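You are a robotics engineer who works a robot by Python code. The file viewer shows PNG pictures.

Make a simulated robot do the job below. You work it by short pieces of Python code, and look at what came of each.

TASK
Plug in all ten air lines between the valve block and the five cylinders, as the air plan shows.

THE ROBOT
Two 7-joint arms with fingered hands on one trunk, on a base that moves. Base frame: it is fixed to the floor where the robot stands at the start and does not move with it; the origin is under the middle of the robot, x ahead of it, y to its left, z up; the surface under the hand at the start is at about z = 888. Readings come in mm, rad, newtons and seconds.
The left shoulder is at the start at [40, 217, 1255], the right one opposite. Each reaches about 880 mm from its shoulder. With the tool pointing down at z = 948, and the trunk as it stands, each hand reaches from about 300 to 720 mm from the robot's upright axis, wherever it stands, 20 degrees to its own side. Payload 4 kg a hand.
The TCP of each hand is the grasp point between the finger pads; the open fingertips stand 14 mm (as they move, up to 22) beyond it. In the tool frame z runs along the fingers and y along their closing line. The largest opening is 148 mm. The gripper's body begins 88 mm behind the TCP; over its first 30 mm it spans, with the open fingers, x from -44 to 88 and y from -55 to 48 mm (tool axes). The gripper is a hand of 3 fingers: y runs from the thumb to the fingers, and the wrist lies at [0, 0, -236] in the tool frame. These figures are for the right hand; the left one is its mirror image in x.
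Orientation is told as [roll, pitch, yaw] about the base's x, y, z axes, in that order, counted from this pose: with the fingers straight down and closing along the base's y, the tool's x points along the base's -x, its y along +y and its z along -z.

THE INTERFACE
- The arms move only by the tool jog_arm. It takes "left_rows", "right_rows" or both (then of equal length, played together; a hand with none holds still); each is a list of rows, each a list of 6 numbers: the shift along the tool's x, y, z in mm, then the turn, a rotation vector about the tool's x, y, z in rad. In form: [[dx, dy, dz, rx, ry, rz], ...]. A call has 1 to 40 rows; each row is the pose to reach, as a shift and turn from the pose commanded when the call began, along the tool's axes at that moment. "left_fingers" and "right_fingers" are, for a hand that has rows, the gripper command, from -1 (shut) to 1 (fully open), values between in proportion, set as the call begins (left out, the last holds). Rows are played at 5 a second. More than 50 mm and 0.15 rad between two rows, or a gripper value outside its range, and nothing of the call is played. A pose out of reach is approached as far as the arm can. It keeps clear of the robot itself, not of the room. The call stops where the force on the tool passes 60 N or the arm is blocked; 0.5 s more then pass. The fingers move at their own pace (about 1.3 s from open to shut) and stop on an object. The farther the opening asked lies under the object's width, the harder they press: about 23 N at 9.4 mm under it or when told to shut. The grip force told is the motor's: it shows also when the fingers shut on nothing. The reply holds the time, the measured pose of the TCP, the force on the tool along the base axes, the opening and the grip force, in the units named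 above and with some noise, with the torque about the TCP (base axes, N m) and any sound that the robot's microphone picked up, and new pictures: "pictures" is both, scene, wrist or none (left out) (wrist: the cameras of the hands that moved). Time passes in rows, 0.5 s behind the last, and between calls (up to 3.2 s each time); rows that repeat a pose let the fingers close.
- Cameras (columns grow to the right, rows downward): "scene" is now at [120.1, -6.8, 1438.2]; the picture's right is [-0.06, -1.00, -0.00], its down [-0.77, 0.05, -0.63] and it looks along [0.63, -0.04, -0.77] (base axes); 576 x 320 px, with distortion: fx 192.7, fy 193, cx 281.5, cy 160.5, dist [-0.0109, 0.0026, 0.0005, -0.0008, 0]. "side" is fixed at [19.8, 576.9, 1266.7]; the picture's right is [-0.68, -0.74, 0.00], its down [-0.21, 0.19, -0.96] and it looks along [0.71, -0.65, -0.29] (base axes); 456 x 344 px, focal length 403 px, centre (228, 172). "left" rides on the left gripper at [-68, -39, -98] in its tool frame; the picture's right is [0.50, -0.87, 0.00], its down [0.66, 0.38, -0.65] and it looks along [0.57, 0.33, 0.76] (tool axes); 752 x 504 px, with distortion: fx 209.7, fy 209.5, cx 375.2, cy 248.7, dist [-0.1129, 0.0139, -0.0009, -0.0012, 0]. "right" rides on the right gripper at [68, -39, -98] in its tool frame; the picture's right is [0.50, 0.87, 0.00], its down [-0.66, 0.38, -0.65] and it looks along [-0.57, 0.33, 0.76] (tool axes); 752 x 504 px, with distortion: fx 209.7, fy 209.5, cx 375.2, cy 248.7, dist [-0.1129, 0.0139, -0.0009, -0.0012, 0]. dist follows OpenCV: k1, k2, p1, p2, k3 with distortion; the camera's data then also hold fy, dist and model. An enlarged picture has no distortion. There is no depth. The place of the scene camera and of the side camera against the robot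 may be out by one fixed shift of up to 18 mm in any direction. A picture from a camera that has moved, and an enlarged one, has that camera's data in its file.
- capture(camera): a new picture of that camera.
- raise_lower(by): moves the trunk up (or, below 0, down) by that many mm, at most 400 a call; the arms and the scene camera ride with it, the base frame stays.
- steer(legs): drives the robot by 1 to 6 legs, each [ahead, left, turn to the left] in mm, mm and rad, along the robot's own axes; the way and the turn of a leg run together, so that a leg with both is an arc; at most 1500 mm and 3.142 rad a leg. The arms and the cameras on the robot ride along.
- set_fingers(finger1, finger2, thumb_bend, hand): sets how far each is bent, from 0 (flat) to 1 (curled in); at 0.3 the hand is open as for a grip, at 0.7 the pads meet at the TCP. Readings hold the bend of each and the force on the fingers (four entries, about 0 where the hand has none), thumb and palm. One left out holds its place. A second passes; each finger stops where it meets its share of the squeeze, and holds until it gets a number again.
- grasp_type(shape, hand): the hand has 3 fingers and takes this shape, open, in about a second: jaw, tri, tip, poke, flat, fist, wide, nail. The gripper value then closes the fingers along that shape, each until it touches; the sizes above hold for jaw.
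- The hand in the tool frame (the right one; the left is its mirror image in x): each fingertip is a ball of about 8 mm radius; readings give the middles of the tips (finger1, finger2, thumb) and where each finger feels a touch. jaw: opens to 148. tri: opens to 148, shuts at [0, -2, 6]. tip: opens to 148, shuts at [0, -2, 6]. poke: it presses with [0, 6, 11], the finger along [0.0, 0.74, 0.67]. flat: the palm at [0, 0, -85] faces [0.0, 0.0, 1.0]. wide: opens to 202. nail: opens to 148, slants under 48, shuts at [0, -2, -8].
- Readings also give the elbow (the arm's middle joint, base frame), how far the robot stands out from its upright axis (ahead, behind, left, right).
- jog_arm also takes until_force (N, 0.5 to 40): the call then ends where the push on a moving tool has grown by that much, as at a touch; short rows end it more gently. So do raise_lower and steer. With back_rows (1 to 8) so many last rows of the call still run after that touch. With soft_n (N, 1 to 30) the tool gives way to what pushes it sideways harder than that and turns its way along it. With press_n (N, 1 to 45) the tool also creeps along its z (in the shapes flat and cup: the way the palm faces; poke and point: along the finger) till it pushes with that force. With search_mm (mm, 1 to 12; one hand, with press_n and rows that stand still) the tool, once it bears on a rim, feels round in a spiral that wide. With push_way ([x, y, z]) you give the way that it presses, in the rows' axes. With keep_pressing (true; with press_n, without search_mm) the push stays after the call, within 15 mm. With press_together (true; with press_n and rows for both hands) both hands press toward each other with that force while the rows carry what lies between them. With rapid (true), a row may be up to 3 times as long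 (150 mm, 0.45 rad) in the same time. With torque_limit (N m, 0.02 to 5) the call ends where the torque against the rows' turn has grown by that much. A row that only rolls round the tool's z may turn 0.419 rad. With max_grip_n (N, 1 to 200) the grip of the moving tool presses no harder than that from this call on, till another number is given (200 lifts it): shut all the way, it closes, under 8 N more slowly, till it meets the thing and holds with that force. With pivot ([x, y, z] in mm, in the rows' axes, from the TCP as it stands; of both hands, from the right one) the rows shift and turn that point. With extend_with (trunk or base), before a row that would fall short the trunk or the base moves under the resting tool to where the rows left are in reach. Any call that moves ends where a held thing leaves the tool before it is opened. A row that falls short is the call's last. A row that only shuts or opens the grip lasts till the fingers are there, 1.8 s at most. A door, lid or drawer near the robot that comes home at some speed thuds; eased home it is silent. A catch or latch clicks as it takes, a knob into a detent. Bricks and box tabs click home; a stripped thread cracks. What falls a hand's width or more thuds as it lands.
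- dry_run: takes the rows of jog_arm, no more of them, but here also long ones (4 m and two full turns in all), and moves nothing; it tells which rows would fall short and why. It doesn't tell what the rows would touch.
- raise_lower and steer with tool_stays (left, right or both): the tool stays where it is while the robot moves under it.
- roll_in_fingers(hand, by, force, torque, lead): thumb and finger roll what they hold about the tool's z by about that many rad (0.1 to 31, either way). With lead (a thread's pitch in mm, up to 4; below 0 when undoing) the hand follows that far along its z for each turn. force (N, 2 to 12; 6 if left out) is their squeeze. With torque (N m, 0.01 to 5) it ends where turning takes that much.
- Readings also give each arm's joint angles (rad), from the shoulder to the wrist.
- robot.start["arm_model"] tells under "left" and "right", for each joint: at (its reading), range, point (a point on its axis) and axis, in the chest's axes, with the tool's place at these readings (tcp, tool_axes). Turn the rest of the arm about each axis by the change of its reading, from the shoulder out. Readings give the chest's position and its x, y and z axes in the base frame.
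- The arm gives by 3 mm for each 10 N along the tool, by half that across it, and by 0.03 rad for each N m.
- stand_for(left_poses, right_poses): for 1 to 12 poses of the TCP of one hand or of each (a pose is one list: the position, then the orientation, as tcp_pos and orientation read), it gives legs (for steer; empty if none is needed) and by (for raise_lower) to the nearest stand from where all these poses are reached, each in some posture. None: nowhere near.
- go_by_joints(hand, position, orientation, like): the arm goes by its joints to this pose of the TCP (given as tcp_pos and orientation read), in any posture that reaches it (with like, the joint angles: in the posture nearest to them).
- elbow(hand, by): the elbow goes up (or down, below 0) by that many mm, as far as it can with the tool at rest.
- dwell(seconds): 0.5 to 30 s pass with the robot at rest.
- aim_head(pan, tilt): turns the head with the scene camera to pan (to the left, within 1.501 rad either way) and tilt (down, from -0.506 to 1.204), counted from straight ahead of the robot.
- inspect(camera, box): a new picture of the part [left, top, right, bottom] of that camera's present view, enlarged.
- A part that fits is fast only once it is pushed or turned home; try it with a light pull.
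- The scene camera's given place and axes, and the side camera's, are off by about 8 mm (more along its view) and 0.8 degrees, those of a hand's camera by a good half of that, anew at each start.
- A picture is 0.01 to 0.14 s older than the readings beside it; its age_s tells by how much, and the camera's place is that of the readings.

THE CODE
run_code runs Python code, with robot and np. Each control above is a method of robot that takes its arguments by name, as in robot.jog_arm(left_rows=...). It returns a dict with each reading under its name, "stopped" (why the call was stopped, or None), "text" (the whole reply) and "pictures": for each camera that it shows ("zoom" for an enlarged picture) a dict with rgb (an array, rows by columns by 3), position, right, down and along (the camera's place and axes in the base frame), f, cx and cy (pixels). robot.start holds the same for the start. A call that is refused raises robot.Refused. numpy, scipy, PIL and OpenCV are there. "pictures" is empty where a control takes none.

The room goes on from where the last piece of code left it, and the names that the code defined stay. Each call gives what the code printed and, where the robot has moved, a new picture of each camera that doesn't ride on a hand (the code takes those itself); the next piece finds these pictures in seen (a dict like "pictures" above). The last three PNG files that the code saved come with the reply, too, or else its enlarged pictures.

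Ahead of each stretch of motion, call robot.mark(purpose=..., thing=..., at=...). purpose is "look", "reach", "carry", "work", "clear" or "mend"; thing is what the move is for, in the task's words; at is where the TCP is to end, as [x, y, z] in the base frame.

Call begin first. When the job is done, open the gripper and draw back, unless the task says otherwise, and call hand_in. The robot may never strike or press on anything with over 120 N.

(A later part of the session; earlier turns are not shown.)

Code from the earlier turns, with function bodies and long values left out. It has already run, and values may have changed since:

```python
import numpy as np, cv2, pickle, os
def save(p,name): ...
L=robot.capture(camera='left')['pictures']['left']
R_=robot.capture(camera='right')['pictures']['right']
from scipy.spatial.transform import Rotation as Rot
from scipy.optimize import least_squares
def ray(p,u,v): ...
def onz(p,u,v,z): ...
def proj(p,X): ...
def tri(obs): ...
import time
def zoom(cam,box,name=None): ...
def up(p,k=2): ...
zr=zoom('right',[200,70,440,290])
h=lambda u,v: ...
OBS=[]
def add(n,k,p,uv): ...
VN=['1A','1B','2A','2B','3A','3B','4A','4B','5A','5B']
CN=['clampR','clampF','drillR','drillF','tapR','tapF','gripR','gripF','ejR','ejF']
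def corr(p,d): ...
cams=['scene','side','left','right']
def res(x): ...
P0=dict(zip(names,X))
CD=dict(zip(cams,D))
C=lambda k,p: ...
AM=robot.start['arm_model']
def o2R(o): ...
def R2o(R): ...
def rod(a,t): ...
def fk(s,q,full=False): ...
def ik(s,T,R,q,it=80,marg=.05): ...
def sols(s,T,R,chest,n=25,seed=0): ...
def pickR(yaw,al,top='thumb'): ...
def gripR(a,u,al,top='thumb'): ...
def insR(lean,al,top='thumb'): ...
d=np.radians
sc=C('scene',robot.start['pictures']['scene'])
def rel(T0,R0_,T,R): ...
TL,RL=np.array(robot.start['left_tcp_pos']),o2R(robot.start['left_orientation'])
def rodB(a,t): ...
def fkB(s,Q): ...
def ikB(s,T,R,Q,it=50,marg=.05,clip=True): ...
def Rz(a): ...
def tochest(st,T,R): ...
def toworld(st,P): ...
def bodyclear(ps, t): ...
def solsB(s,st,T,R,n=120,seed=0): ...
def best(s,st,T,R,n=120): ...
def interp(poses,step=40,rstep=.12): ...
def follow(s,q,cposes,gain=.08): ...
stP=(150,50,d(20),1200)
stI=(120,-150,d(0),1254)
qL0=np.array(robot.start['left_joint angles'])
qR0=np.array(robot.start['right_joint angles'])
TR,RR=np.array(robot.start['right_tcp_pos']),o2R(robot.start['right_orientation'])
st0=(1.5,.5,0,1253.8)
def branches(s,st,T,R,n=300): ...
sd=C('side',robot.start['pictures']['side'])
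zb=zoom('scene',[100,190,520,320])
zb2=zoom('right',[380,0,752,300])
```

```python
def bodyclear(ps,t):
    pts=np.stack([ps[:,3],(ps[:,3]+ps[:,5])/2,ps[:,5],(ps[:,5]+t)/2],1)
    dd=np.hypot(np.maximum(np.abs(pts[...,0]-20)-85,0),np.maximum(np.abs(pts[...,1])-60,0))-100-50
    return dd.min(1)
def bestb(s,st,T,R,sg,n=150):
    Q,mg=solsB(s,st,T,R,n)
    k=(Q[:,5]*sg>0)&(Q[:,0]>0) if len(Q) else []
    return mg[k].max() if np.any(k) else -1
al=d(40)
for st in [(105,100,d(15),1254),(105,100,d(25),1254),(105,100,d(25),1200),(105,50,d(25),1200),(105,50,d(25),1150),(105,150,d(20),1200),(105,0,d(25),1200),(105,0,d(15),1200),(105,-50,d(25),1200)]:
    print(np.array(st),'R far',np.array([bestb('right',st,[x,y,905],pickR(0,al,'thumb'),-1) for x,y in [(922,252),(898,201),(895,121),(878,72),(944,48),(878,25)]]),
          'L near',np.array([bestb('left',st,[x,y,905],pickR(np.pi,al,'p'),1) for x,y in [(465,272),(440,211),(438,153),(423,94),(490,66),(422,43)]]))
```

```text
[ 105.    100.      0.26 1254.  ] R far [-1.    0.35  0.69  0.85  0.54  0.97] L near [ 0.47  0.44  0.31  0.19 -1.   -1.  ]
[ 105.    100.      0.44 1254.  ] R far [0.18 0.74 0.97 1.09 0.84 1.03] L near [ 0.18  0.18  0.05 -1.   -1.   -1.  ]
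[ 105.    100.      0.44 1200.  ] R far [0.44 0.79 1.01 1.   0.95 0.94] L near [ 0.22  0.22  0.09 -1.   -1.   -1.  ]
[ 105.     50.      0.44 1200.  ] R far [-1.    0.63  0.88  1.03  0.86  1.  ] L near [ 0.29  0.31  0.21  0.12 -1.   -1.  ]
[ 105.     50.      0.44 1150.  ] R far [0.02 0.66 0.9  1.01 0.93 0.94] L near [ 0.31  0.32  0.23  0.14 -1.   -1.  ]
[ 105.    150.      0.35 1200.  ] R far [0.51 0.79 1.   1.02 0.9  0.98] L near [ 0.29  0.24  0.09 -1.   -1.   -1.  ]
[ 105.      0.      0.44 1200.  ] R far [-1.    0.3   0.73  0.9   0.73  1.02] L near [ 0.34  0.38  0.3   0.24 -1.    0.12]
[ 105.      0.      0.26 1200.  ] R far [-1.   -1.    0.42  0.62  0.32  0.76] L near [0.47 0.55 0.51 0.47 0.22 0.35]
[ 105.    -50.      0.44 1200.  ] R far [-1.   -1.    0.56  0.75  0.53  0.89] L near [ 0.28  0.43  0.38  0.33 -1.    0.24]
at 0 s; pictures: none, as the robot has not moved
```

```python
S=dict(robot.start); LOG=[]
def upd(r,show=True):
    global S
    if 'left_tcp_pos' in r: S=r
    if r.get('stopped'): print('STOPPED:',r['stopped'])
    for k in r:
        if 'sound' in k or 'heard' in k or 'micro' in k: print(k,r[k])
    return r
def pose(s): return np.array(S[s+'_tcp_pos'],float),o2R(S[s+'_orientation'])
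def qnow(s): return np.array(S[s+'_joint angles'])
def stnow():
    x,y,hd=S['robot x, y, heading']; return (x,y,hd,S['chest position'][2])
def show(*hs):
    for s in hs or ('left','right'):
        print(s,'T',np.array(S[s+'_tcp_pos']),'F',S[s+'_ft_force'],'tq',S[s+'_wrist_torque'],'w',S[s+'_grip_width'],'gf',S[s+'_gripper_force'],'q',qnow(s))
        print('   tips',S[s+'_fingertips'],'ff',S[s+'_finger forces'],'bend',S[s+'_bend'],[ (k,S[k]) for k in S if k.startswith(s) and 'touch' in k])
    print('t',S['clock'],'base',S['robot x, y, heading'],S['chest position'][2])
def leg_to(x,y,hd):
    x0,y0,h0,_=stnow(); th=hd-h0; dl=Rz(-h0)[:2,:2]@[x-x0,y-y0]
    if abs(th)>1e-4:
        V=np.array([[np.sin(th),-(1-np.cos(th))],[1-np.cos(th),np.sin(th)]])/th; dl=np.linalg.solve(V,dl)
    return [float(dl[0]),float(dl[1]),float(th)]
def dense(poses,blend=True):
    P=interp(poses,4,.012); P=[(np.array(poses[0][0],float),poses[0][1])]+P
    T=np.array([p[0] for p in P]); Q=Rot.from_matrix(np.array([p[1] for p in P])).as_quat()
    for i in range(1,len(Q)):
        if Q[i]@Q[i-1]<0: Q[i]*=-1
    if blend and len(poses)>2:
        for _ in range(int(blend) if blend is not True else 25):
            T[1:-1]=(T[:-2]+T[2:]+T[1:-1])/3; Q[1:-1]=(Q[:-2]+Q[2:]+Q[1:-1])/3
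    Rr=Rot.from_quat(Q)
    return T,Rr
def plen(T,Rr,v,w):
    return np.r_[0,np.cumsum(np.maximum(np.linalg.norm(np.diff(T,axis=0),axis=1)/v,(Rr[:-1].inv()*Rr[1:]).magnitude()/w)+1e-9)]
def prof(n):
    sp=np.minimum(1,np.minimum(np.arange(n)+1,n-np.arange(n))/2.5); return np.cumsum(sp)/sp.sum(),sp.sum()
def sample(T,Rr,sl,n):
    from scipy.spatial.transform import Slerp
    f=np.clip(prof(n)[0]*sl[-1],0,sl[-1]); Ts=np.c_[[np.interp(f,sl,T[:,k]) for k in range(3)]].T
    return list(zip(Ts,Slerp(sl,Rr)(f).as_matrix()))
def mkrows(paths,v=44,w=.135,blend=True,nmin=1):
    D={s:dense([pose(s)]+list(p),blend) for s,p in paths.items()}; SL={s:plen(*D[s],v,w) for s in D}
    need=max(x[-1] for x in SL.values()); n=nmin
    while prof(n)[1]/min(1,(n+1)//2/2.5)<need: n+=1
    PS={s:sample(*D[s],SL[s],n) for s in D}
    return {s+'_rows':[[float(x) for x in rel(*pose(s),T,R)] for T,R in PS[s]] for s in D},PS
def move(left=None,right=None,v=44,w=.135,blend=True,hold=0,nmin=1,dry=False,check=True,**kw):
    paths={s:p for s,p in (('left',left),('right',right)) if p is not None}
    rows,PS=mkrows(paths,v,w,blend,nmin)
    for k in rows: rows[k]+= [rows[k][-1]]*hold
    if dry or check:
        r=robot.dry_run(**rows); bad='fall short' in r['text'] and 'would fall short' in r['text']
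        if dry or bad: print(len(list(rows.values())[0]),'rows;',r['text'][:700])
        if dry or bad: return None
    return upd(robot.jog_arm(**rows,**kw))
al=d(40)
stP=(105,110,d(16),1200)
Rw=pickR(0,al); Tw=np.array([810,40,1010.])
for q,mg in branches('right',stP,Tw,Rw): print(q,mg)
qw=[q for q,mg in branches('right',stP,Tw,Rw) if q[5]<0][0]
Qp=qR0+(qw-qR0)*np.linspace(0,1,11)[:,None]; t,r,ps,ax=fkB('right',Qp)
print(np.c_[toworld(st0,t),toworld(st0,ps[:,3]),toworld(st0,ps[:,5]),bodyclear(ps,t)])
```

```text
[ 0.95  0.55 -0.74  1.81  2.78  2.03  0.26] 0.08529553612444696
[ 1.27  0.71 -1.26  1.81  1.1  -1.8  -1.29] 0.6995575707442456
[[ 362.4  -263.45 1233.24  139.98 -416.86 1545.13  360.86 -263.68 1468.94  162.72]
 [ 401.93 -268.09 1260.24   92.65 -472.11 1512.6   341.12 -350.84 1472.4   211.18]
 [ 446.75 -292.56 1303.26   57.25 -517.91 1463.43  320.63 -425.43 1451.57  255.  ]
 [ 488.32 -344.14 1342.69   38.61 -552.39 1402.82  308.56 -480.75 1410.39  305.  ]
 [ 524.78 -412.3  1354.73   39.49 -574.18 1337.36  311.15 -511.87 1356.83  336.25]
 [ 560.45 -472.34 1326.57   60.19 -582.47 1274.2   330.26 -516.11 1300.96  345.53]
 [ 598.49 -498.36 1264.33   98.54 -577.08 1220.13  363.13 -493.39 1252.51  339.32]
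 [ 634.91 -477.47 1188.42  150.23 -558.41 1180.74  403.25 -446.16 1218.65  321.77]
 [ 660.28 -416.45 1121.35  209.37 -527.44 1159.75  442.19 -379.06 1202.58  297.85]
 [ 667.83 -336.71 1077.93  269.28 -485.62 1158.59  471.8  -298.37 1203.07  271.55]
 [ 659.89 -261.11 1063.8   323.35 -434.8  1176.33  486.3  -211.21 1215.23  244.9 ]]
at 0 s; pictures: none, as the robot has not moved
```

```python
t,r_=fk('right',qw); Tg=toworld(st0,t); 
robot.mark(purpose='reach',thing='far plug of the first blue line',at=[float(x) for x in Tg])
t0=time.time()
r=upd(robot.go_by_joints(hand='right',position=[float(x) for x in Tg],orientation=[float(x) for x in R2o(r_)],like=[float(x) for x in qw])); print(r['text'][:300]); show()
def snap(cam,box=None,name=None):
    p=robot.capture(camera=cam)['pictures'][cam] if box is None else zoom(cam,box)
    if name: save(p,name)
    return p
CAL=[]
pr1=snap('right',name='a.png'); S1=S
print({k:v for k,v in pr1.items() if k!='rgb'})
T,R=pose('right'); print(R.T@(pr1['position']-T), R.T@np.c_[pr1['right'],pr1['down'],pr1['along']])
print(time.time()-t0)
```

```text
clock: 6.1
left_tcp_pos: [441.3, 99.6, 1192.6]
left_orientation: [0.0, 0.003, 0.002]
left_ft_force: [0.6, -0.6, 0.1]
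left_wrist_torque: [0.03, -0.01, -0.01]
left_grip_width: 147.9
left_gripper_force: 0.1
left_shape: jaw
left_bend: [0.3, 0.3, 0.3]
left_finger forces: [0.0, 0.0, 0.1, 0.0, 0.1, 0.0]
le
left T [ 441.3   99.6 1192.6] F [0.6, -0.6, 0.1] tq [0.03, -0.01, -0.01] w 147.9 gf 0.1 q [ 1.97  0.49 -1.54  1.81 -1.89  2.1  -0.93]
   tips [[-70.9, 39.9, 6.2], [71.0, 41.5, 6.1], [-0.5, -81.7, 5.5]] ff [0.0, 0.0, 0.1, 0.0, 0.1, 0.0] bend [0.3, 0.3, 0.3] []
right T [ 660.1 -260.8 1063.8] F [0.0, 0.4, -0.2] tq [-0.04, -0.01, -0.01] w 148.0 gf 0.0 q [ 1.27  0.72 -1.24  1.84  1.12 -1.82 -1.28]
   tips [[71.3, 40.9, 6.2], [-71.3, 41.0, 6.4], [0.1, -82.9, 6.0]] ff [0.1, 0.0, 0.0, 0.0, 0.1, 0.0] bend [0.3, 0.3, 0.3] []
t 6.1 base [1.5, 0.5, 0.0] 1251.5
{'position': array([ 593.7, -314.2, 1156.8]), 'right': array([-0.68, -0.32, -0.66]), 'down': array([-0.53,  0.83,  0.14]), 'along': array([ 0.51,  0.45, -0.74]), 'f': 209.7, 'cx': 375.2, 'cy': 248.7, 'fy': 209.5, 'dist': array([-0.11,  0.01, -0.  , -0.  ,  0.  ]), 'model': 'radial', 'age_s': 0.047}
[ 69.28 -39.31 -97.79] [[ 0.5  -0.66 -0.57]
 [ 0.87  0.38  0.33]
 [-0.   -0.65  0.76]]
4.5643556118011475
at 6 s; pictures: scene, side, a.png
```

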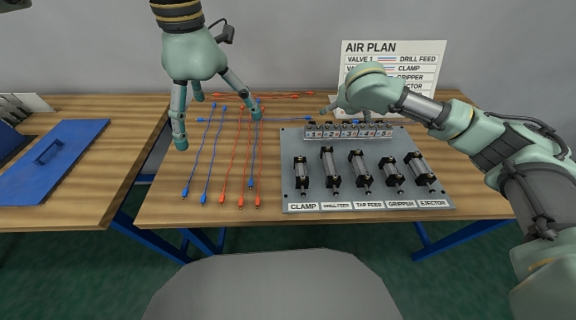

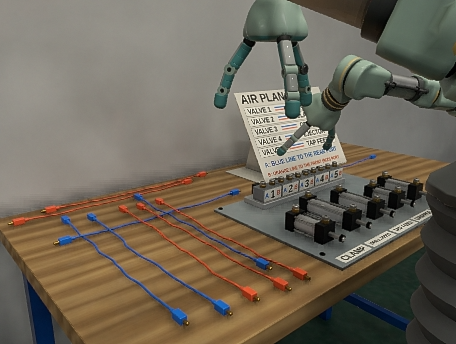

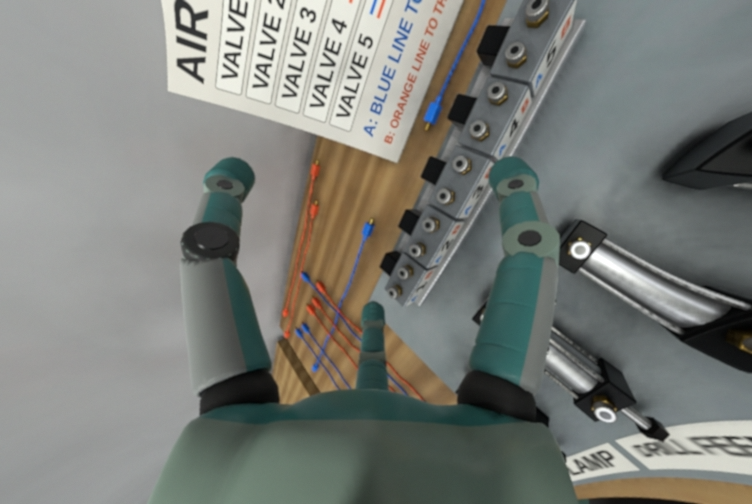

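```python
def zoomat(cam,X,half=60,pic=None,name=None):
    # enlarged picture round the world point X
    p=pic or robot.capture(camera=cam)['pictures'][cam]
    u,v=proj(C(cam,p),X)[0]; H,W=p['rgb'].shape[:2]; hw=half; hh=half*H/W
    u=np.clip(u,hw,W-hw); v=np.clip(v,hh,H-hh)
    return zoom(cam,[round(u-hw),round(v-hh),round(u+hw),round(v+hh)],name)
def rect(p,X,half=12,res=.1,ex=(0,-1,0),ey=(-1,0,0)):
    g=np.arange(-half,half+1e-6,res); gx,gy=np.meshgrid(g,g)
    P=np.array(X)+gx[...,None]*np.array(ex)+gy[...,None]*np.array(ey)
    uv=proj(p,P.reshape(-1,3)).reshape(len(g),len(g),2).astype(np.float32)
    return cv2.remap(p['rgb'],uv[...,0],uv[...,1],cv2.INTER_CUBIC),P
def findport(p,X,half=12,srch=5):
    im,P=rect(p,X,half,.1); g=im.astype(np.float32).min(2)*.5+im.astype(np.float32).mean(2)*.5
    g=np.log(g+20)
    a=np.arange(-50,51)*.1; rr=np.hypot(*np.meshgrid(a,a))
    tp=np.clip((rr-3.1)/.6,-1,1).astype(np.float32); mask=((rr<4.4)&(rr>1.2)).astype(np.float32)
    sc_=cv2.matchTemplate(g,tp,cv2.TM_CCOEFF_NORMED,mask=mask); sc_[~np.isfinite(sc_)]=-1
    n=sc_.shape[0]; b=(np.arange(n)-(n-1)/2)*.1; sc_[np.hypot(*np.meshgrid(b,b))>srch]=-1
    i,j=np.unravel_index(sc_.argmax(),sc_.shape); Xn=P[i+50,j+50]
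    im=im.copy(); cv2.circle(im,(j+50,i+50),31,(255,0,0),1)
    return Xn,float(sc_.max()),im
def tile(ims,cols=5):
    ims=list(ims)
    while len(ims)%cols: ims.append(np.zeros_like(ims[0]))
    return np.vstack([np.hstack(ims[i:i+cols]) for i in range(0,len(ims),cols)])
PO=[]  # port observations: (name, cam, camdata, u, v, sigma_px, epoch)
def nob(p): return {k:v for k,v in p.items() if k!='rgb'}
def obsports(cam,ns,pic=None,ep=0,thr=.8,srch=5,keep=True):
    pic=pic or snap(cam); ims=[]; out={}
    for n in ns:
        z=zoomat(cam,P0[n],{'scene':48,'side':38}.get(cam,62),pic); pc=C(cam,z)
        Xn,s_,im=findport(pc,P0[n],srch=srch); cv2.putText(im,'%s %.2f'%(n,s_),(3,14),0,.5,(255,255,0),1); ims.append(im)
        print(n,Xn-P0[n],round(s_,2)); uv=proj(pc,Xn)[0]; out[n]=Xn
        if s_>thr and keep: PO.append((n,cam,nob(z),uv[0],uv[1],ep))
    return out,ims
o,ims=obsports('right',['1B','2A','2B','3A','3B','4A','4B','5A','5B','drillR','clampR','drillF'][:10],pr1,srch=7)
save(tile(ims),'a.png')
o,ims=obsports('scene',VN+CN,srch=5)
save(tile(ims),'b.png')
POS=[('right',*pose('right'),nob(pr1)),('right',TR,RR,nob(R_)),('left',TL,RL,nob(L))]
```

```text
1B [ 6.1 -3.4  0. ] 0.35
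2A [-1.6  6.8  0. ] 0.43
2B [ 6.5 -2.1  0. ] 0.52
3A [0.2 0.7 0. ] 0.39
3B [-7.  0.  0.] 0.42
4A [-7.  0.  0.] 0.57
4B [-6.9  0.9  0. ] 0.62
5A [-6.8  1.6  0. ] 0.54
5B [-6.6  2.3  0. ] 0.59
drillR [0.8 5.6 0. ] 0.54
1A [-0.1  0.1  0. ] 0.98
1B [-0.2  0.   0. ] 0.97
2A [ 0.  -0.2  0. ] 0.97
2B [-0.3 -0.1  0. ] 0.97
3A [-0.4 -0.2  0. ] 0.98
3B [-0.8  0.4  0. ] 0.97
4A [-0.7  0.   0. ] 0.97
4B [-1.2 -0.1  0. ] 0.97
5A [-1.6  0.   0. ] 0.97
5B [-1.3 -0.1  0. ] 0.97
clampR [ 1.  -0.2  0. ] 0.95
clampF [ 1.1 -0.9  0. ] 0.92
drillR [ 0.  -0.1  0. ] 0.96
drillF [ 0.5 -0.2  0. ] 0.95
tapR [ 0.  -0.4  0. ] 0.96
tapF [ 0.5 -0.4  0. ] 0.92
gripR [ 0.1 -0.5  0. ] 0.95
gripF [-0.1 -0.7  0. ] 0.94
ejR [-0.3 -0.8  0. ] 0.96
ejF [-0.6 -0.5  0. ] 0.93
at 6 s; pictures: a.png, b.png
```

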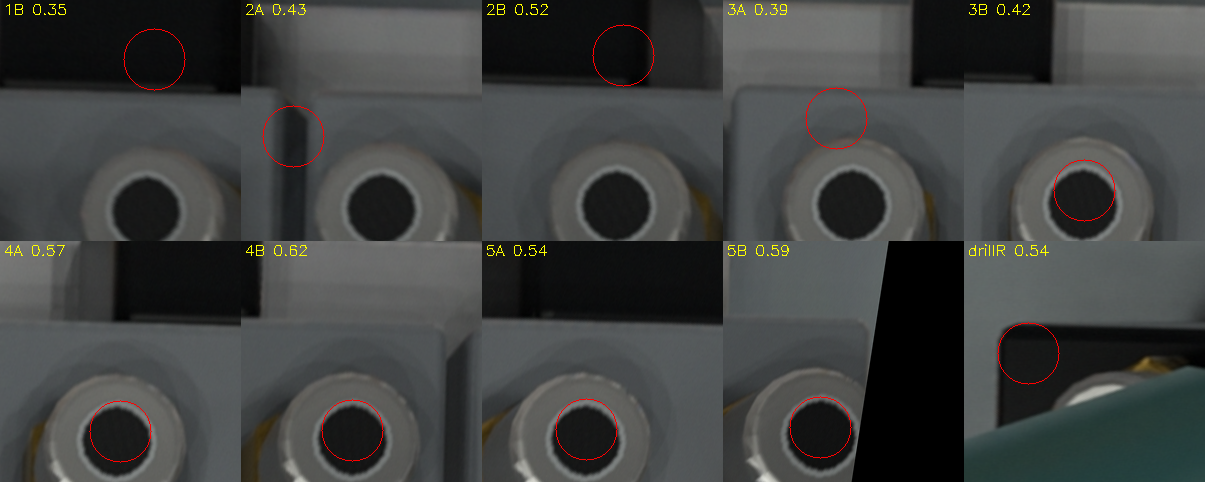

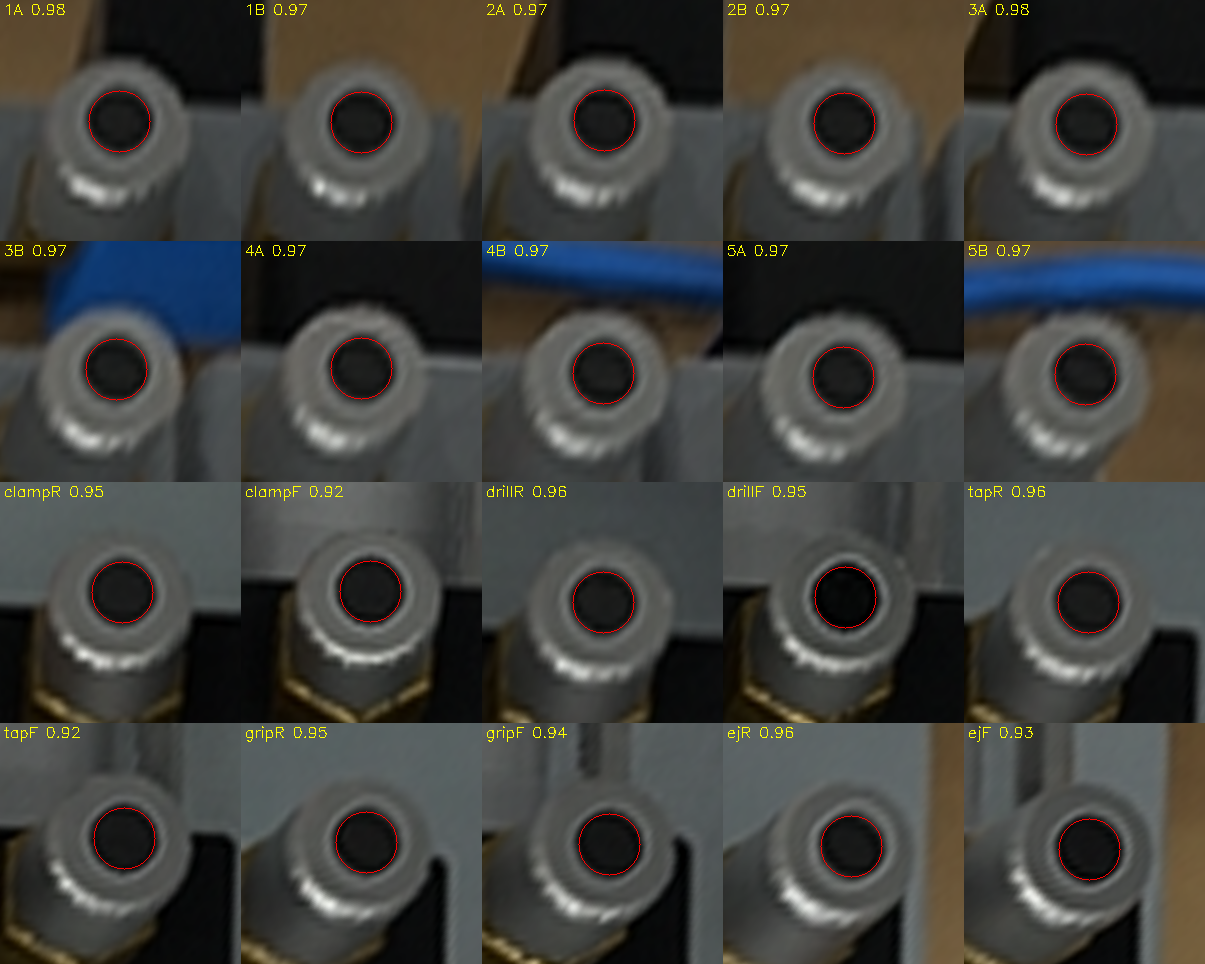

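```python
def findport(p,X,half=12,srch=5):
    half=max(half,srch+5.5)
    im,P=rect(p,X,half,.1); g=im.astype(np.float32).min(2)*.5+im.astype(np.float32).mean(2)*.5
    g=np.log(g+20)
    a=np.arange(-50,51)*.1; rr=np.hypot(*np.meshgrid(a,a))
    tp=np.clip((rr-3.3)/.5,-1,1).astype(np.float32); mask=((rr<4.5)&(rr>1.2)).astype(np.float32)
    sc_=cv2.matchTemplate(g,tp,cv2.TM_CCOEFF_NORMED,mask=mask); sc_[~np.isfinite(sc_)]=-1
    n=sc_.shape[0]; b=(np.arange(n)-(n-1)/2)*.1; sc_[np.hypot(*np.meshgrid(b,b))>srch]=-1
    i,j=np.unravel_index(sc_.argmax(),sc_.shape); Xn=P[i+50,j+50]
    im=im.copy(); cv2.circle(im,(j+50,i+50),33,(255,0,0),1)
    return Xn,float(sc_.max()),cv2.resize(im,(240,240))
o,ims=obsports('right',VN+['tapR','drillF'],pr1,srch=13)
o,ims2=obsports('side',['1A','2A','3A','clampR','clampF','drillR','drillF','tapF','gripF','ejF','tapR','gripR','ejR'],srch=7)
save(tile(ims+ims2),'a.png')
for n in VN[:9]+CN:
    Xn,s_,im=findport(C('right',zr),P0[n],srch=4); print(n,Xn-P0[n],round(s_,2))
    if s_>.8: uv=proj(C('right',zr),Xn)[0]; PO.append((n,'right',nob(zr),uv[0],uv[1],0))
```

```text
1A [-9.4 -2.7  0. ] 0.98
1B [-9.2 -2.6  0. ] 0.98
2A [-8.9 -2.   0. ] 0.97
2B [-8.6 -1.4  0. ] 0.96
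3A [-8.5 -0.8  0. ] 0.97
3B [-8.4  0.2  0. ] 0.96
4A [-8.   0.4  0. ] 0.97
4B [-7.9  0.9  0. ] 0.96
5A [-7.9  1.7  0. ] 0.96
5B [-7.4  2.6  0. ] 0.81
tapR [-6.9 -1.1  0. ] 0.87
drillF [-7.  -3.1  0. ] 0.9
1A [-0.4  0.6  0. ] 0.89
2A [-0.1 -0.1  0. ] 0.93
3A [ 0.  -0.4  0. ] 0.93
clampR [-0.2 -0.2  0. ] 0.95
clampF [-0.3 -0.8  0. ] 0.92
drillR [-0.1 -0.7  0. ] 0.93
drillF [-0.4 -0.6  0. ] 0.94
tapF [ 0.1 -1.   0. ] 0.94
gripF [ 0.1 -1.8  0. ] 0.94
ejF [ 0.1 -2.2  0. ] 0.92
tapR [ 0.1 -1.4  0. ] 0.93
gripR [ 0.6 -2.2  0. ] 0.93
ejR [ 0.7 -3.1  0. ] 0.9
1A [3.7 1.5 0. ] 0.7
1B [3.9 0.8 0. ] 0.78
2A [3.9 0.7 0. ] 0.75
2B [4. 0. 0.] 0.73
3A [4. 0. 0.] 0.78
3B [4. 0. 0.] 0.82
4A [ 3.9 -0.6  0. ] 0.78
4B [ 3.9 -0.8  0. ] 0.75
5A [ 3.8 -1.2  0. ] 0.81
clampR [1.6 1.3 0. ] 0.88
clampF [ 0.4 -0.1  0. ] 0.88
drillR [2.2 0.7 0. ] 0.88
drillF [0.4 0.4 0. ] 0.88
tapR [ 2.2 -0.2  0. ] 0.88
tapF [1. 0. 0.] 0.89
gripR [ 2.2 -0.6  0. ] 0.89
gripF [ 1.2 -0.4  0. ] 0.9
ejR [ 2.6 -1.1  0. ] 0.81
ejF [1.3 0.  0. ] 0.92
at 6 s; pictures: a.png
```

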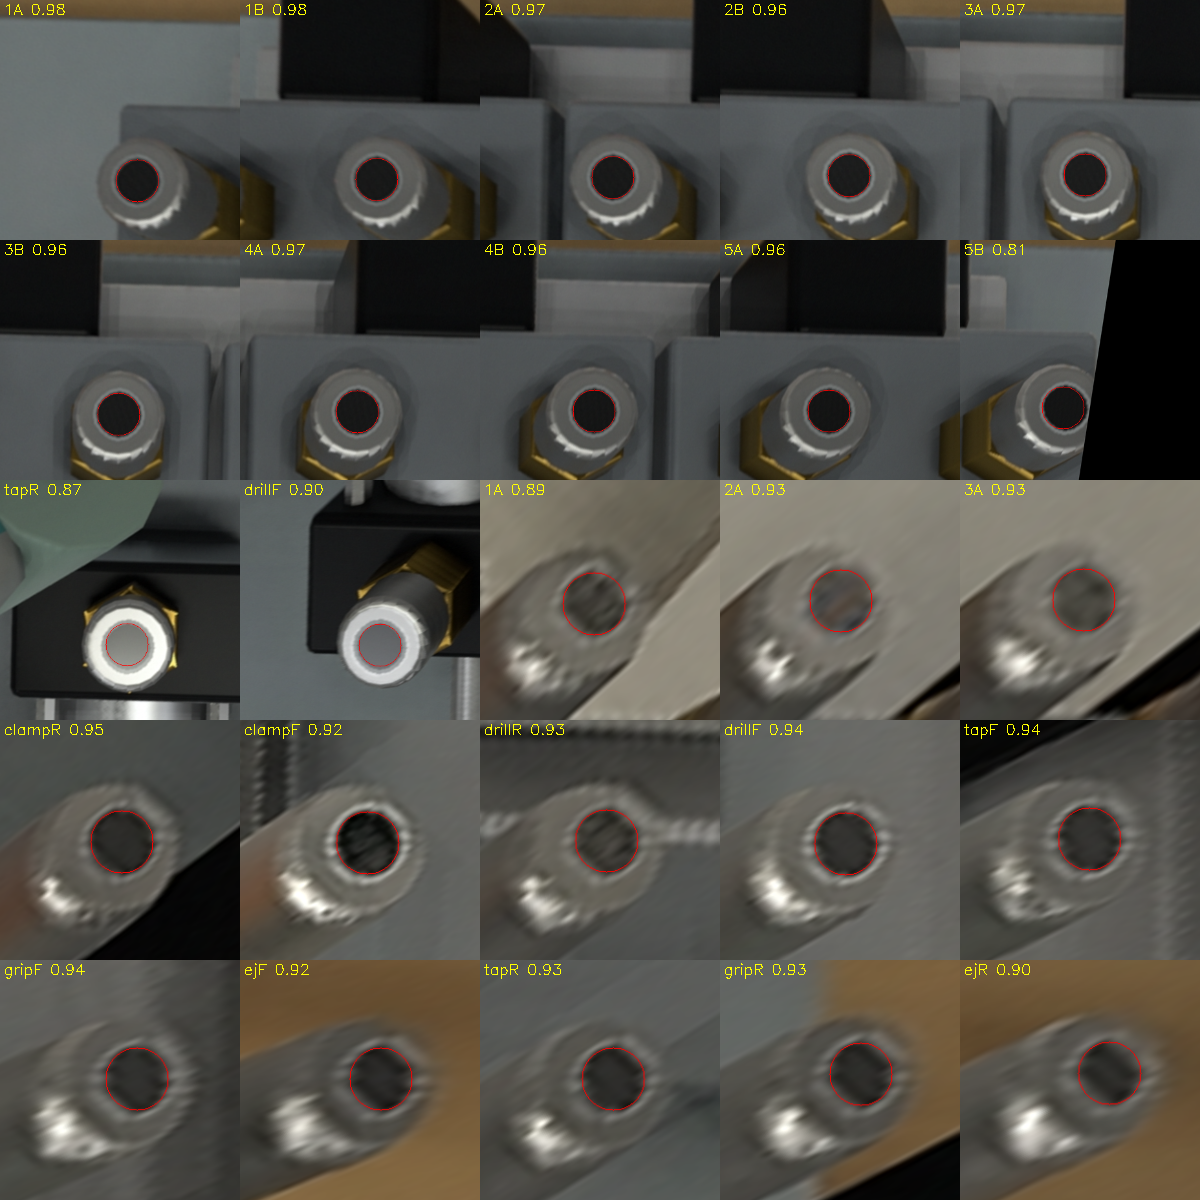

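```python
PO=[o for o in PO if not (o[1]=='right' and np.allclose(o[2]['position'],zr['position']))]
PO=[o for o in PO if not (o[1]=='right' and o[0]=='5B')]
for n in VN[:9]+CN:
    Xn,s_,im=findport(C('right',zr),P0[n],srch=7)
    if s_>.85: uv=proj(C('right',zr),Xn)[0]; PO.append((n,'right',nob(zr),uv[0],uv[1],0))
o,ims=obsports('left',['clampF','drillF'],srch=7)
def layout(x):
    # x: ox,oy,yaw, vz, pitch, cz, cx0, cy0, cpitch, 5 lengths
    Rb=Rz(x[2]); out={}
    for i,n in enumerate(VN): out[n]=np.array([x[0],x[1],x[3]])+Rb@[0,-x[4]*i,0]
    for i in range(5):
        f=np.array([x[0],x[1],x[5]])+Rb@[x[6],x[7]-x[8]*i,0]; out[CN[2*i+1]]=f; out[CN[2*i]]=f+Rb@[x[9+i],0,0]
    return out
LX=np.array([686,-152,-.033,959,33.6,951,-225,48,99.6,79,123,104,69,89.])
EXTRA=[o for o in OBS if o[0].startswith('pin') or o[0]=='s1']; EN=sorted({o[0] for o in EXTRA})
def vkey(o): return (o[1],)+tuple(np.round(o[2]['position'],1))
def BA(verbose=True,sv=.25,sr=.0008):
    global LX,CD,P0
    views=sorted({vkey(o) for o in PO if o[1]!='side'})
    def res(x):
        D=x[:24].reshape(4,6); P=layout(x[24:38]); X=x[38:38+3*len(EN)].reshape(-1,3); V=x[38+3*len(EN):].reshape(-1,6); r=[]
        G={}
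        for o in PO:
            k=vkey(o)
            if k not in G:
                dd=D[cams.index(o[1])]+(V[views.index(k)] if k in views else 0); q=corr(o[2],dd); G[k]=(q['position'],np.c_[q['right'],q['down'],q['along']])
            c=(P[o[0]]-G[k][0])@G[k][1]; p=o[2]; xy=np.array([(o[3]-p['cx'])/p['f'],(o[4]-p['cy'])/p['f']])
            r+=list((c[:2]/c[2]-xy)*p['f']/.5/(1+xy@xy*.5))
        for n,k,p,u,v in EXTRA: r+=list((proj(corr(p,D[cams.index(k)]),X[EN.index(n)])[0]-[u,v])/1.5)
        for i,k in enumerate(cams):
            s=(11,.01) if i<2 else (3,.006)
            r+=list(D[i,:3]/s[0])+list(D[i,3:]/s[1])
        zp=np.array([X[EN.index('pin%d'%i),2] for i in range(6)]); r+=list((zp-zp.mean())/.5); r.append((zp.mean()-ZT[0]-6.2)/ZT[1])
        r+=list((V/[sv,sv,sv,sr,sr,sr]).ravel())
        return np.array(r)
    x0=np.r_[np.array([CD[k] for k in cams]).ravel(),LX,np.array([P0[n] for n in EN]).ravel(),np.zeros(6*len(views))]
    s=least_squares(res,x0,loss='soft_l1',f_scale=2,x_scale='jac'); D=s.x[:24].reshape(4,6); LX=s.x[24:38]; CD=dict(zip(cams,D)); P0.update(layout(LX)); P0.update(dict(zip(EN,s.x[38:38+3*len(EN)].reshape(-1,3))))
    sd_=np.sqrt(np.diag(np.linalg.inv(s.jac.T@s.jac)))
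    print('rms',np.sqrt(np.mean(s.fun**2)),'max',np.abs(s.fun).max())
    if verbose:
        print(np.c_[D[:,:3],np.degrees(D[:,3:])]); print(np.c_[sd_[:24].reshape(4,6)[:,:3],np.degrees(sd_[:24].reshape(4,6)[:,3:])]); print(LX,np.degrees(LX[2])); print(sd_[24:38]); print([P0[n] for n in EN])
        V=s.x[38+3*len(EN):].reshape(-1,6)
        for k,v in zip(views,V): print(k[0],np.array(k[1:]),v[:3],np.degrees(v[3:]))
    return s
ZT=[888,3]
s=BA()
```

```text
clampF [ 1.4 -1.9  0. ] 0.85
drillF [ 0.8 -1.9  0. ] 0.92
rms 0.49523994514848874 max 3.7018969268230344
[[ 8.17 -0.79 14.59  0.13 -0.04 -0.01]
 [-0.52 -2.4  15.56  0.26  0.11 -0.22]
 [ 6.98  1.06  5.4   0.    0.1   0.49]
 [ 1.28 -0.95 -2.96  0.17 -0.03  0.08]]
[[1.91 1.47 2.5  0.11 0.12 0.12]
 [2.8  2.04 2.43 0.06 0.15 0.06]
 [2.   1.99 1.75 0.26 0.19 0.23]
 [0.93 0.77 2.43 0.1  0.1  0.13]]
[ 684.4  -155.61   -0.04  953.72   33.88  945.81 -227.13   46.79   99.57   79.69  124.57  104.81   69.79   89.69] -2.0764732558280827
[1.33 1.02 0.   2.02 0.1  2.03 0.58 0.22 0.25 0.32 0.41 0.29 0.29 0.35]
[array([435.14, 271.43, 888.49]), array([410.04, 209.55, 888.57]), array([407.58, 152.03, 888.7 ]), array([392.45,  92.15, 888.74]), array([390.66,  41.17, 888.74]), array([458.88,  64.99, 888.73]), array([426.17, -47.21, 892.38])]
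left [ 511.6   61.1 1289.3] [0.04 0.1  0.07] [-0.02  0.    0.01]
right [ 300.  -302.9 1327.6] [-0.01  0.05  0.02] [-0.01 -0.   -0.  ]
right [ 593.7 -314.2 1156.8] [-0.03 -0.03 -0.01] [ 0.01 -0.02  0.  ]
scene [ 121.4   -6.7 1436.2] [0.08 0.03 0.04] [-0.01  0.03 -0.02]
at 6 s; pictures: 097_zoom.png, 098_zoom.png
```

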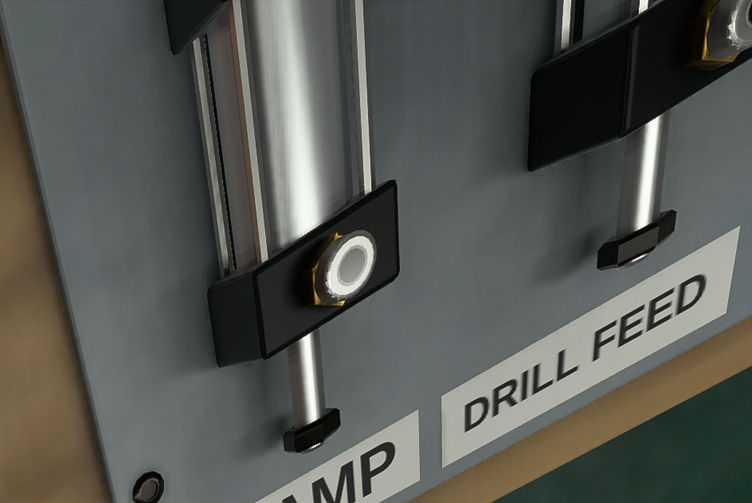

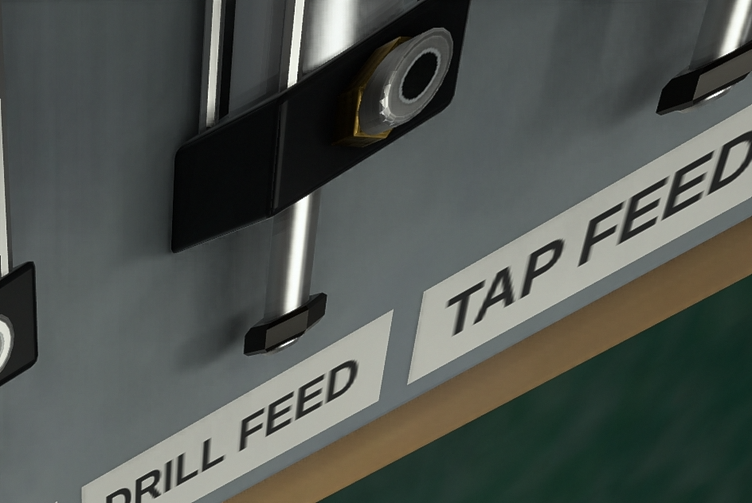

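```python
import inspect as _i
_lay=layout
def BA(verbose=True,sv=.25,sr=.0008):
    global LX,CD,P0
    views=sorted({vkey(o) for o in PO if o[1]!='side'}); VI=[vkey(o) for o in PO]
    def res(x):
        D=x[:24].reshape(4,6); P=layout(x[24:38]); X=x[38:38+3*len(EN)].reshape(-1,3); V=x[38+3*len(EN):].reshape(-1,6); r=[]
        G={}
        for o,k in zip(PO,VI):
            if k not in G:
                dd=D[cams.index(o[1])]+(V[views.index(k)] if k in views else 0); q=corr(o[2],dd); G[k]=(q['position'],np.c_[q['right'],q['down'],q['along']])
            c=(P[o[0]]-G[k][0])@G[k][1]; p=o[2]; xy=np.array([(o[3]-p['cx'])/p['f'],(o[4]-p['cy'])/p['f']])
            r+=list((c[:2]/c[2]-xy)*p['f']/.5/(1+xy@xy*.5))
        for n,k,p,u,v in EXTRA: r+=list((proj(corr(p,D[cams.index(k)]),X[EN.index(n)])[0]-[u,v])/1.5)
        for i,k in enumerate(cams):
            s=(11,.01) if i<2 else (3,.006)
            r+=list(D[i,:3]/s[0])+list(D[i,3:]/s[1])
        zp=np.array([X[EN.index('pin%d'%i),2] for i in range(6)]); r+=list((zp-zp.mean())/.5); r.append((zp.mean()-ZT[0]-6.2)/ZT[1])
        r+=list((V/[sv,sv,sv,sr,sr,sr]).ravel()); r+=[(x[28]-34)/.02,(x[32]-100)/.05]
        return np.array(r)
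    x0=np.r_[np.array([CD[k] for k in cams]).ravel(),LX,np.array([P0[n] for n in EN]).ravel(),np.zeros(6*len(views))]
    s=least_squares(res,x0,loss='soft_l1',f_scale=2,x_scale='jac',max_nfev=25); D=s.x[:24].reshape(4,6); LX=s.x[24:38]; CD=dict(zip(cams,D)); P0.update(layout(LX)); P0.update(dict(zip(EN,s.x[38:38+3*len(EN)].reshape(-1,3))))
    sd_=np.sqrt(np.diag(np.linalg.inv(s.jac.T@s.jac)))
    print('rms',np.sqrt(np.mean(s.fun**2)),'max',np.abs(s.fun).max())
    if verbose:
        print(np.c_[D[:,:3],np.degrees(D[:,3:])]); print(np.c_[sd_[:24].reshape(4,6)[:,:3],np.degrees(sd_[:24].reshape(4,6)[:,3:])]); print(LX,np.degrees(LX[2])); print(sd_[24:38]); print([P0[n] for n in EN])
        V=s.x[38+3*len(EN):].reshape(-1,6)
        for k,v in zip(views,V): print(k[0],np.array(k[1:]),v[:3],np.degrees(v[3:]))
    return s
s=BA()
robot.mark(purpose='reach',thing='first blue line',at=[500,330,1140])
r=upd(robot.steer(legs=[leg_to(100,110,d(16))])); print(r['text'][:200] if r['stopped'] else '')
r=upd(robot.raise_lower(by=-50)); show(); print(S['head pan, tilt'],S['stands out'])
```

```text
rms 0.5070192522059981 max 3.719910372293119
[[ 7.21 -0.16 12.97  0.12  0.01  0.03]
 [-2.09 -1.4  12.83  0.28  0.18 -0.2 ]
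 [ 6.21  1.45  5.59  0.01  0.08  0.56]
 [ 2.07 -1.33 -3.51  0.22 -0.12  0.09]]
[[1.84 1.34 2.37 0.11 0.12 0.12]
 [2.68 2.04 1.37 0.06 0.14 0.06]
 [1.97 2.02 1.79 0.26 0.19 0.23]
 [0.81 0.7  2.52 0.09 0.08 0.13]]
[ 684.66 -155.82   -0.04  952.81   34.    944.79 -227.85   46.99   99.98   79.95  124.99  105.13   70.05   90.  ] -2.1339940402947337
[1.35 1.06 0.   2.01 0.02 2.01 0.22 0.16 0.05 0.25 0.27 0.19 0.23 0.28]
[array([435.11, 272.96, 887.2 ]), array([409.85, 210.91, 887.28]), array([407.3 , 153.19, 887.42]), array([392.07,  93.09, 887.45]), array([390.21,  41.94, 887.44]), array([458.69,  65.77, 887.44]), array([425.76, -46.82, 891.09])]
left [ 511.6   61.1 1289.3] [0.04 0.11 0.08] [-0.03  0.    0.01]
right [ 300.  -302.9 1327.6] [-0.03  0.05 -0.11] [-0.01 -0.01  0.  ]
right [ 593.7 -314.2 1156.8] [-0.02 -0.05  0.12] [ 0.01 -0.01  0.  ]
scene [ 121.4   -6.7 1436.2] [0.07 0.03 0.03] [-0.01  0.03 -0.01]

left T [ 495.6  325.7 1143.5] F [-0.2, -0.1, 0.5] tq [-0.01, 0.02, -0.01] w 147.9 gf 0.1 q [ 1.97  0.49 -1.54  1.81 -1.89  2.09 -0.93]
   tips [[-70.9, 39.9, 6.2], [71.0, 41.5, 6.1], [-0.5, -81.7, 5.5]] ff [0.0, 0.0, 0.0, 0.1, 0.0, 0.0] bend [0.3, 0.3, 0.3] []
right T [ 804.3   38.4 1014.8] F [-0.2, 1.1, -0.1] tq [-0.01, 0.02, -0.01] w 148.0 gf 0.1 q [ 1.27  0.73 -1.25  1.84  1.11 -1.82 -1.27]
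   tips [[71.3, 40.9, 6.2], [-71.3, 41.0, 6.4], [0.1, -82.9, 6.0]] ff [0.0, 0.0, 0.0, 0.1, 0.0, 0.0] bend [0.3, 0.3, 0.3] []
t 9.7 base [98.1, 109.0, 0.284] 1203.9
[-0.065, 0.88] [727.0, 276.0, 421.0, 512.0]
at 10 s; pictures: scene, side
```

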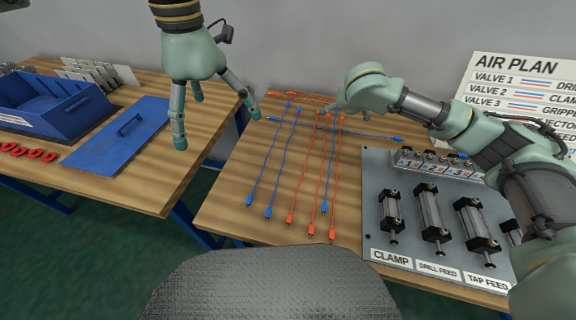

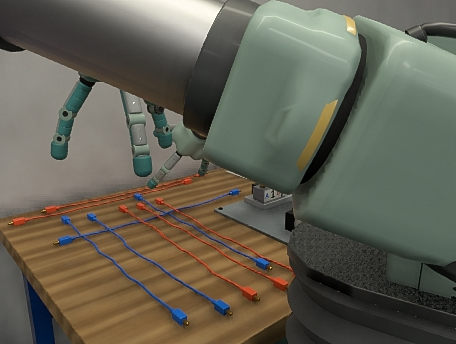

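```python
o,ims=obsports('scene',['1A','2A','2B','clampR','clampF','drillR','drillF','tapR','tapF','gripF'],srch=8,ep=1)
pr=snap('right'); pl=snap('left')
POS+=[('right',*pose('right'),nob(pr)),('left',*pose('left'),nob(pl))]
for s_,T,R,p in POS:
    nom=np.array([68 if s_=='right' else -68,-39,-98]); print(s_,p['position']-T-R@nom, R.T@(p['position']-T))
save(pr,'a.png'); save(pl,'b.png')
zoomat('right',[880,130,890],90,pr,'c.png');
```

```text
1A [0.3 2.1 0. ] 0.97
2A [0.2 2.  0. ] 0.97
2B [0.2 2.2 0. ] 0.97
clampR [0.3 2.1 0. ] 0.95
clampF [0.3 2.1 0. ] 0.95
drillR [0.1 2.1 0. ] 0.97
drillF [0.1 2.2 0. ] 0.95
tapR [-0.1  2.2  0. ] 0.96
tapF [0.1 2.1 0. ] 0.95
gripF [ 0.2 -7.9  0. ] 0.36
right [-0.01 -1.33  0.1 ] [ 69.28 -39.31 -97.79]
right [ 0.1  -0.5  -0.06] [ 67.9  -39.5  -97.94]
left [ 1.81  0.5  -1.  ] [-69.81 -38.5  -97.01]
right [ 1.56  0.05 -0.33] [ 67.95 -39.75 -96.59]
left [ 1.19  0.48 -1.32] [-69.28 -38.87 -96.68]
at 10 s; pictures: a.png, b.png, c.png
```

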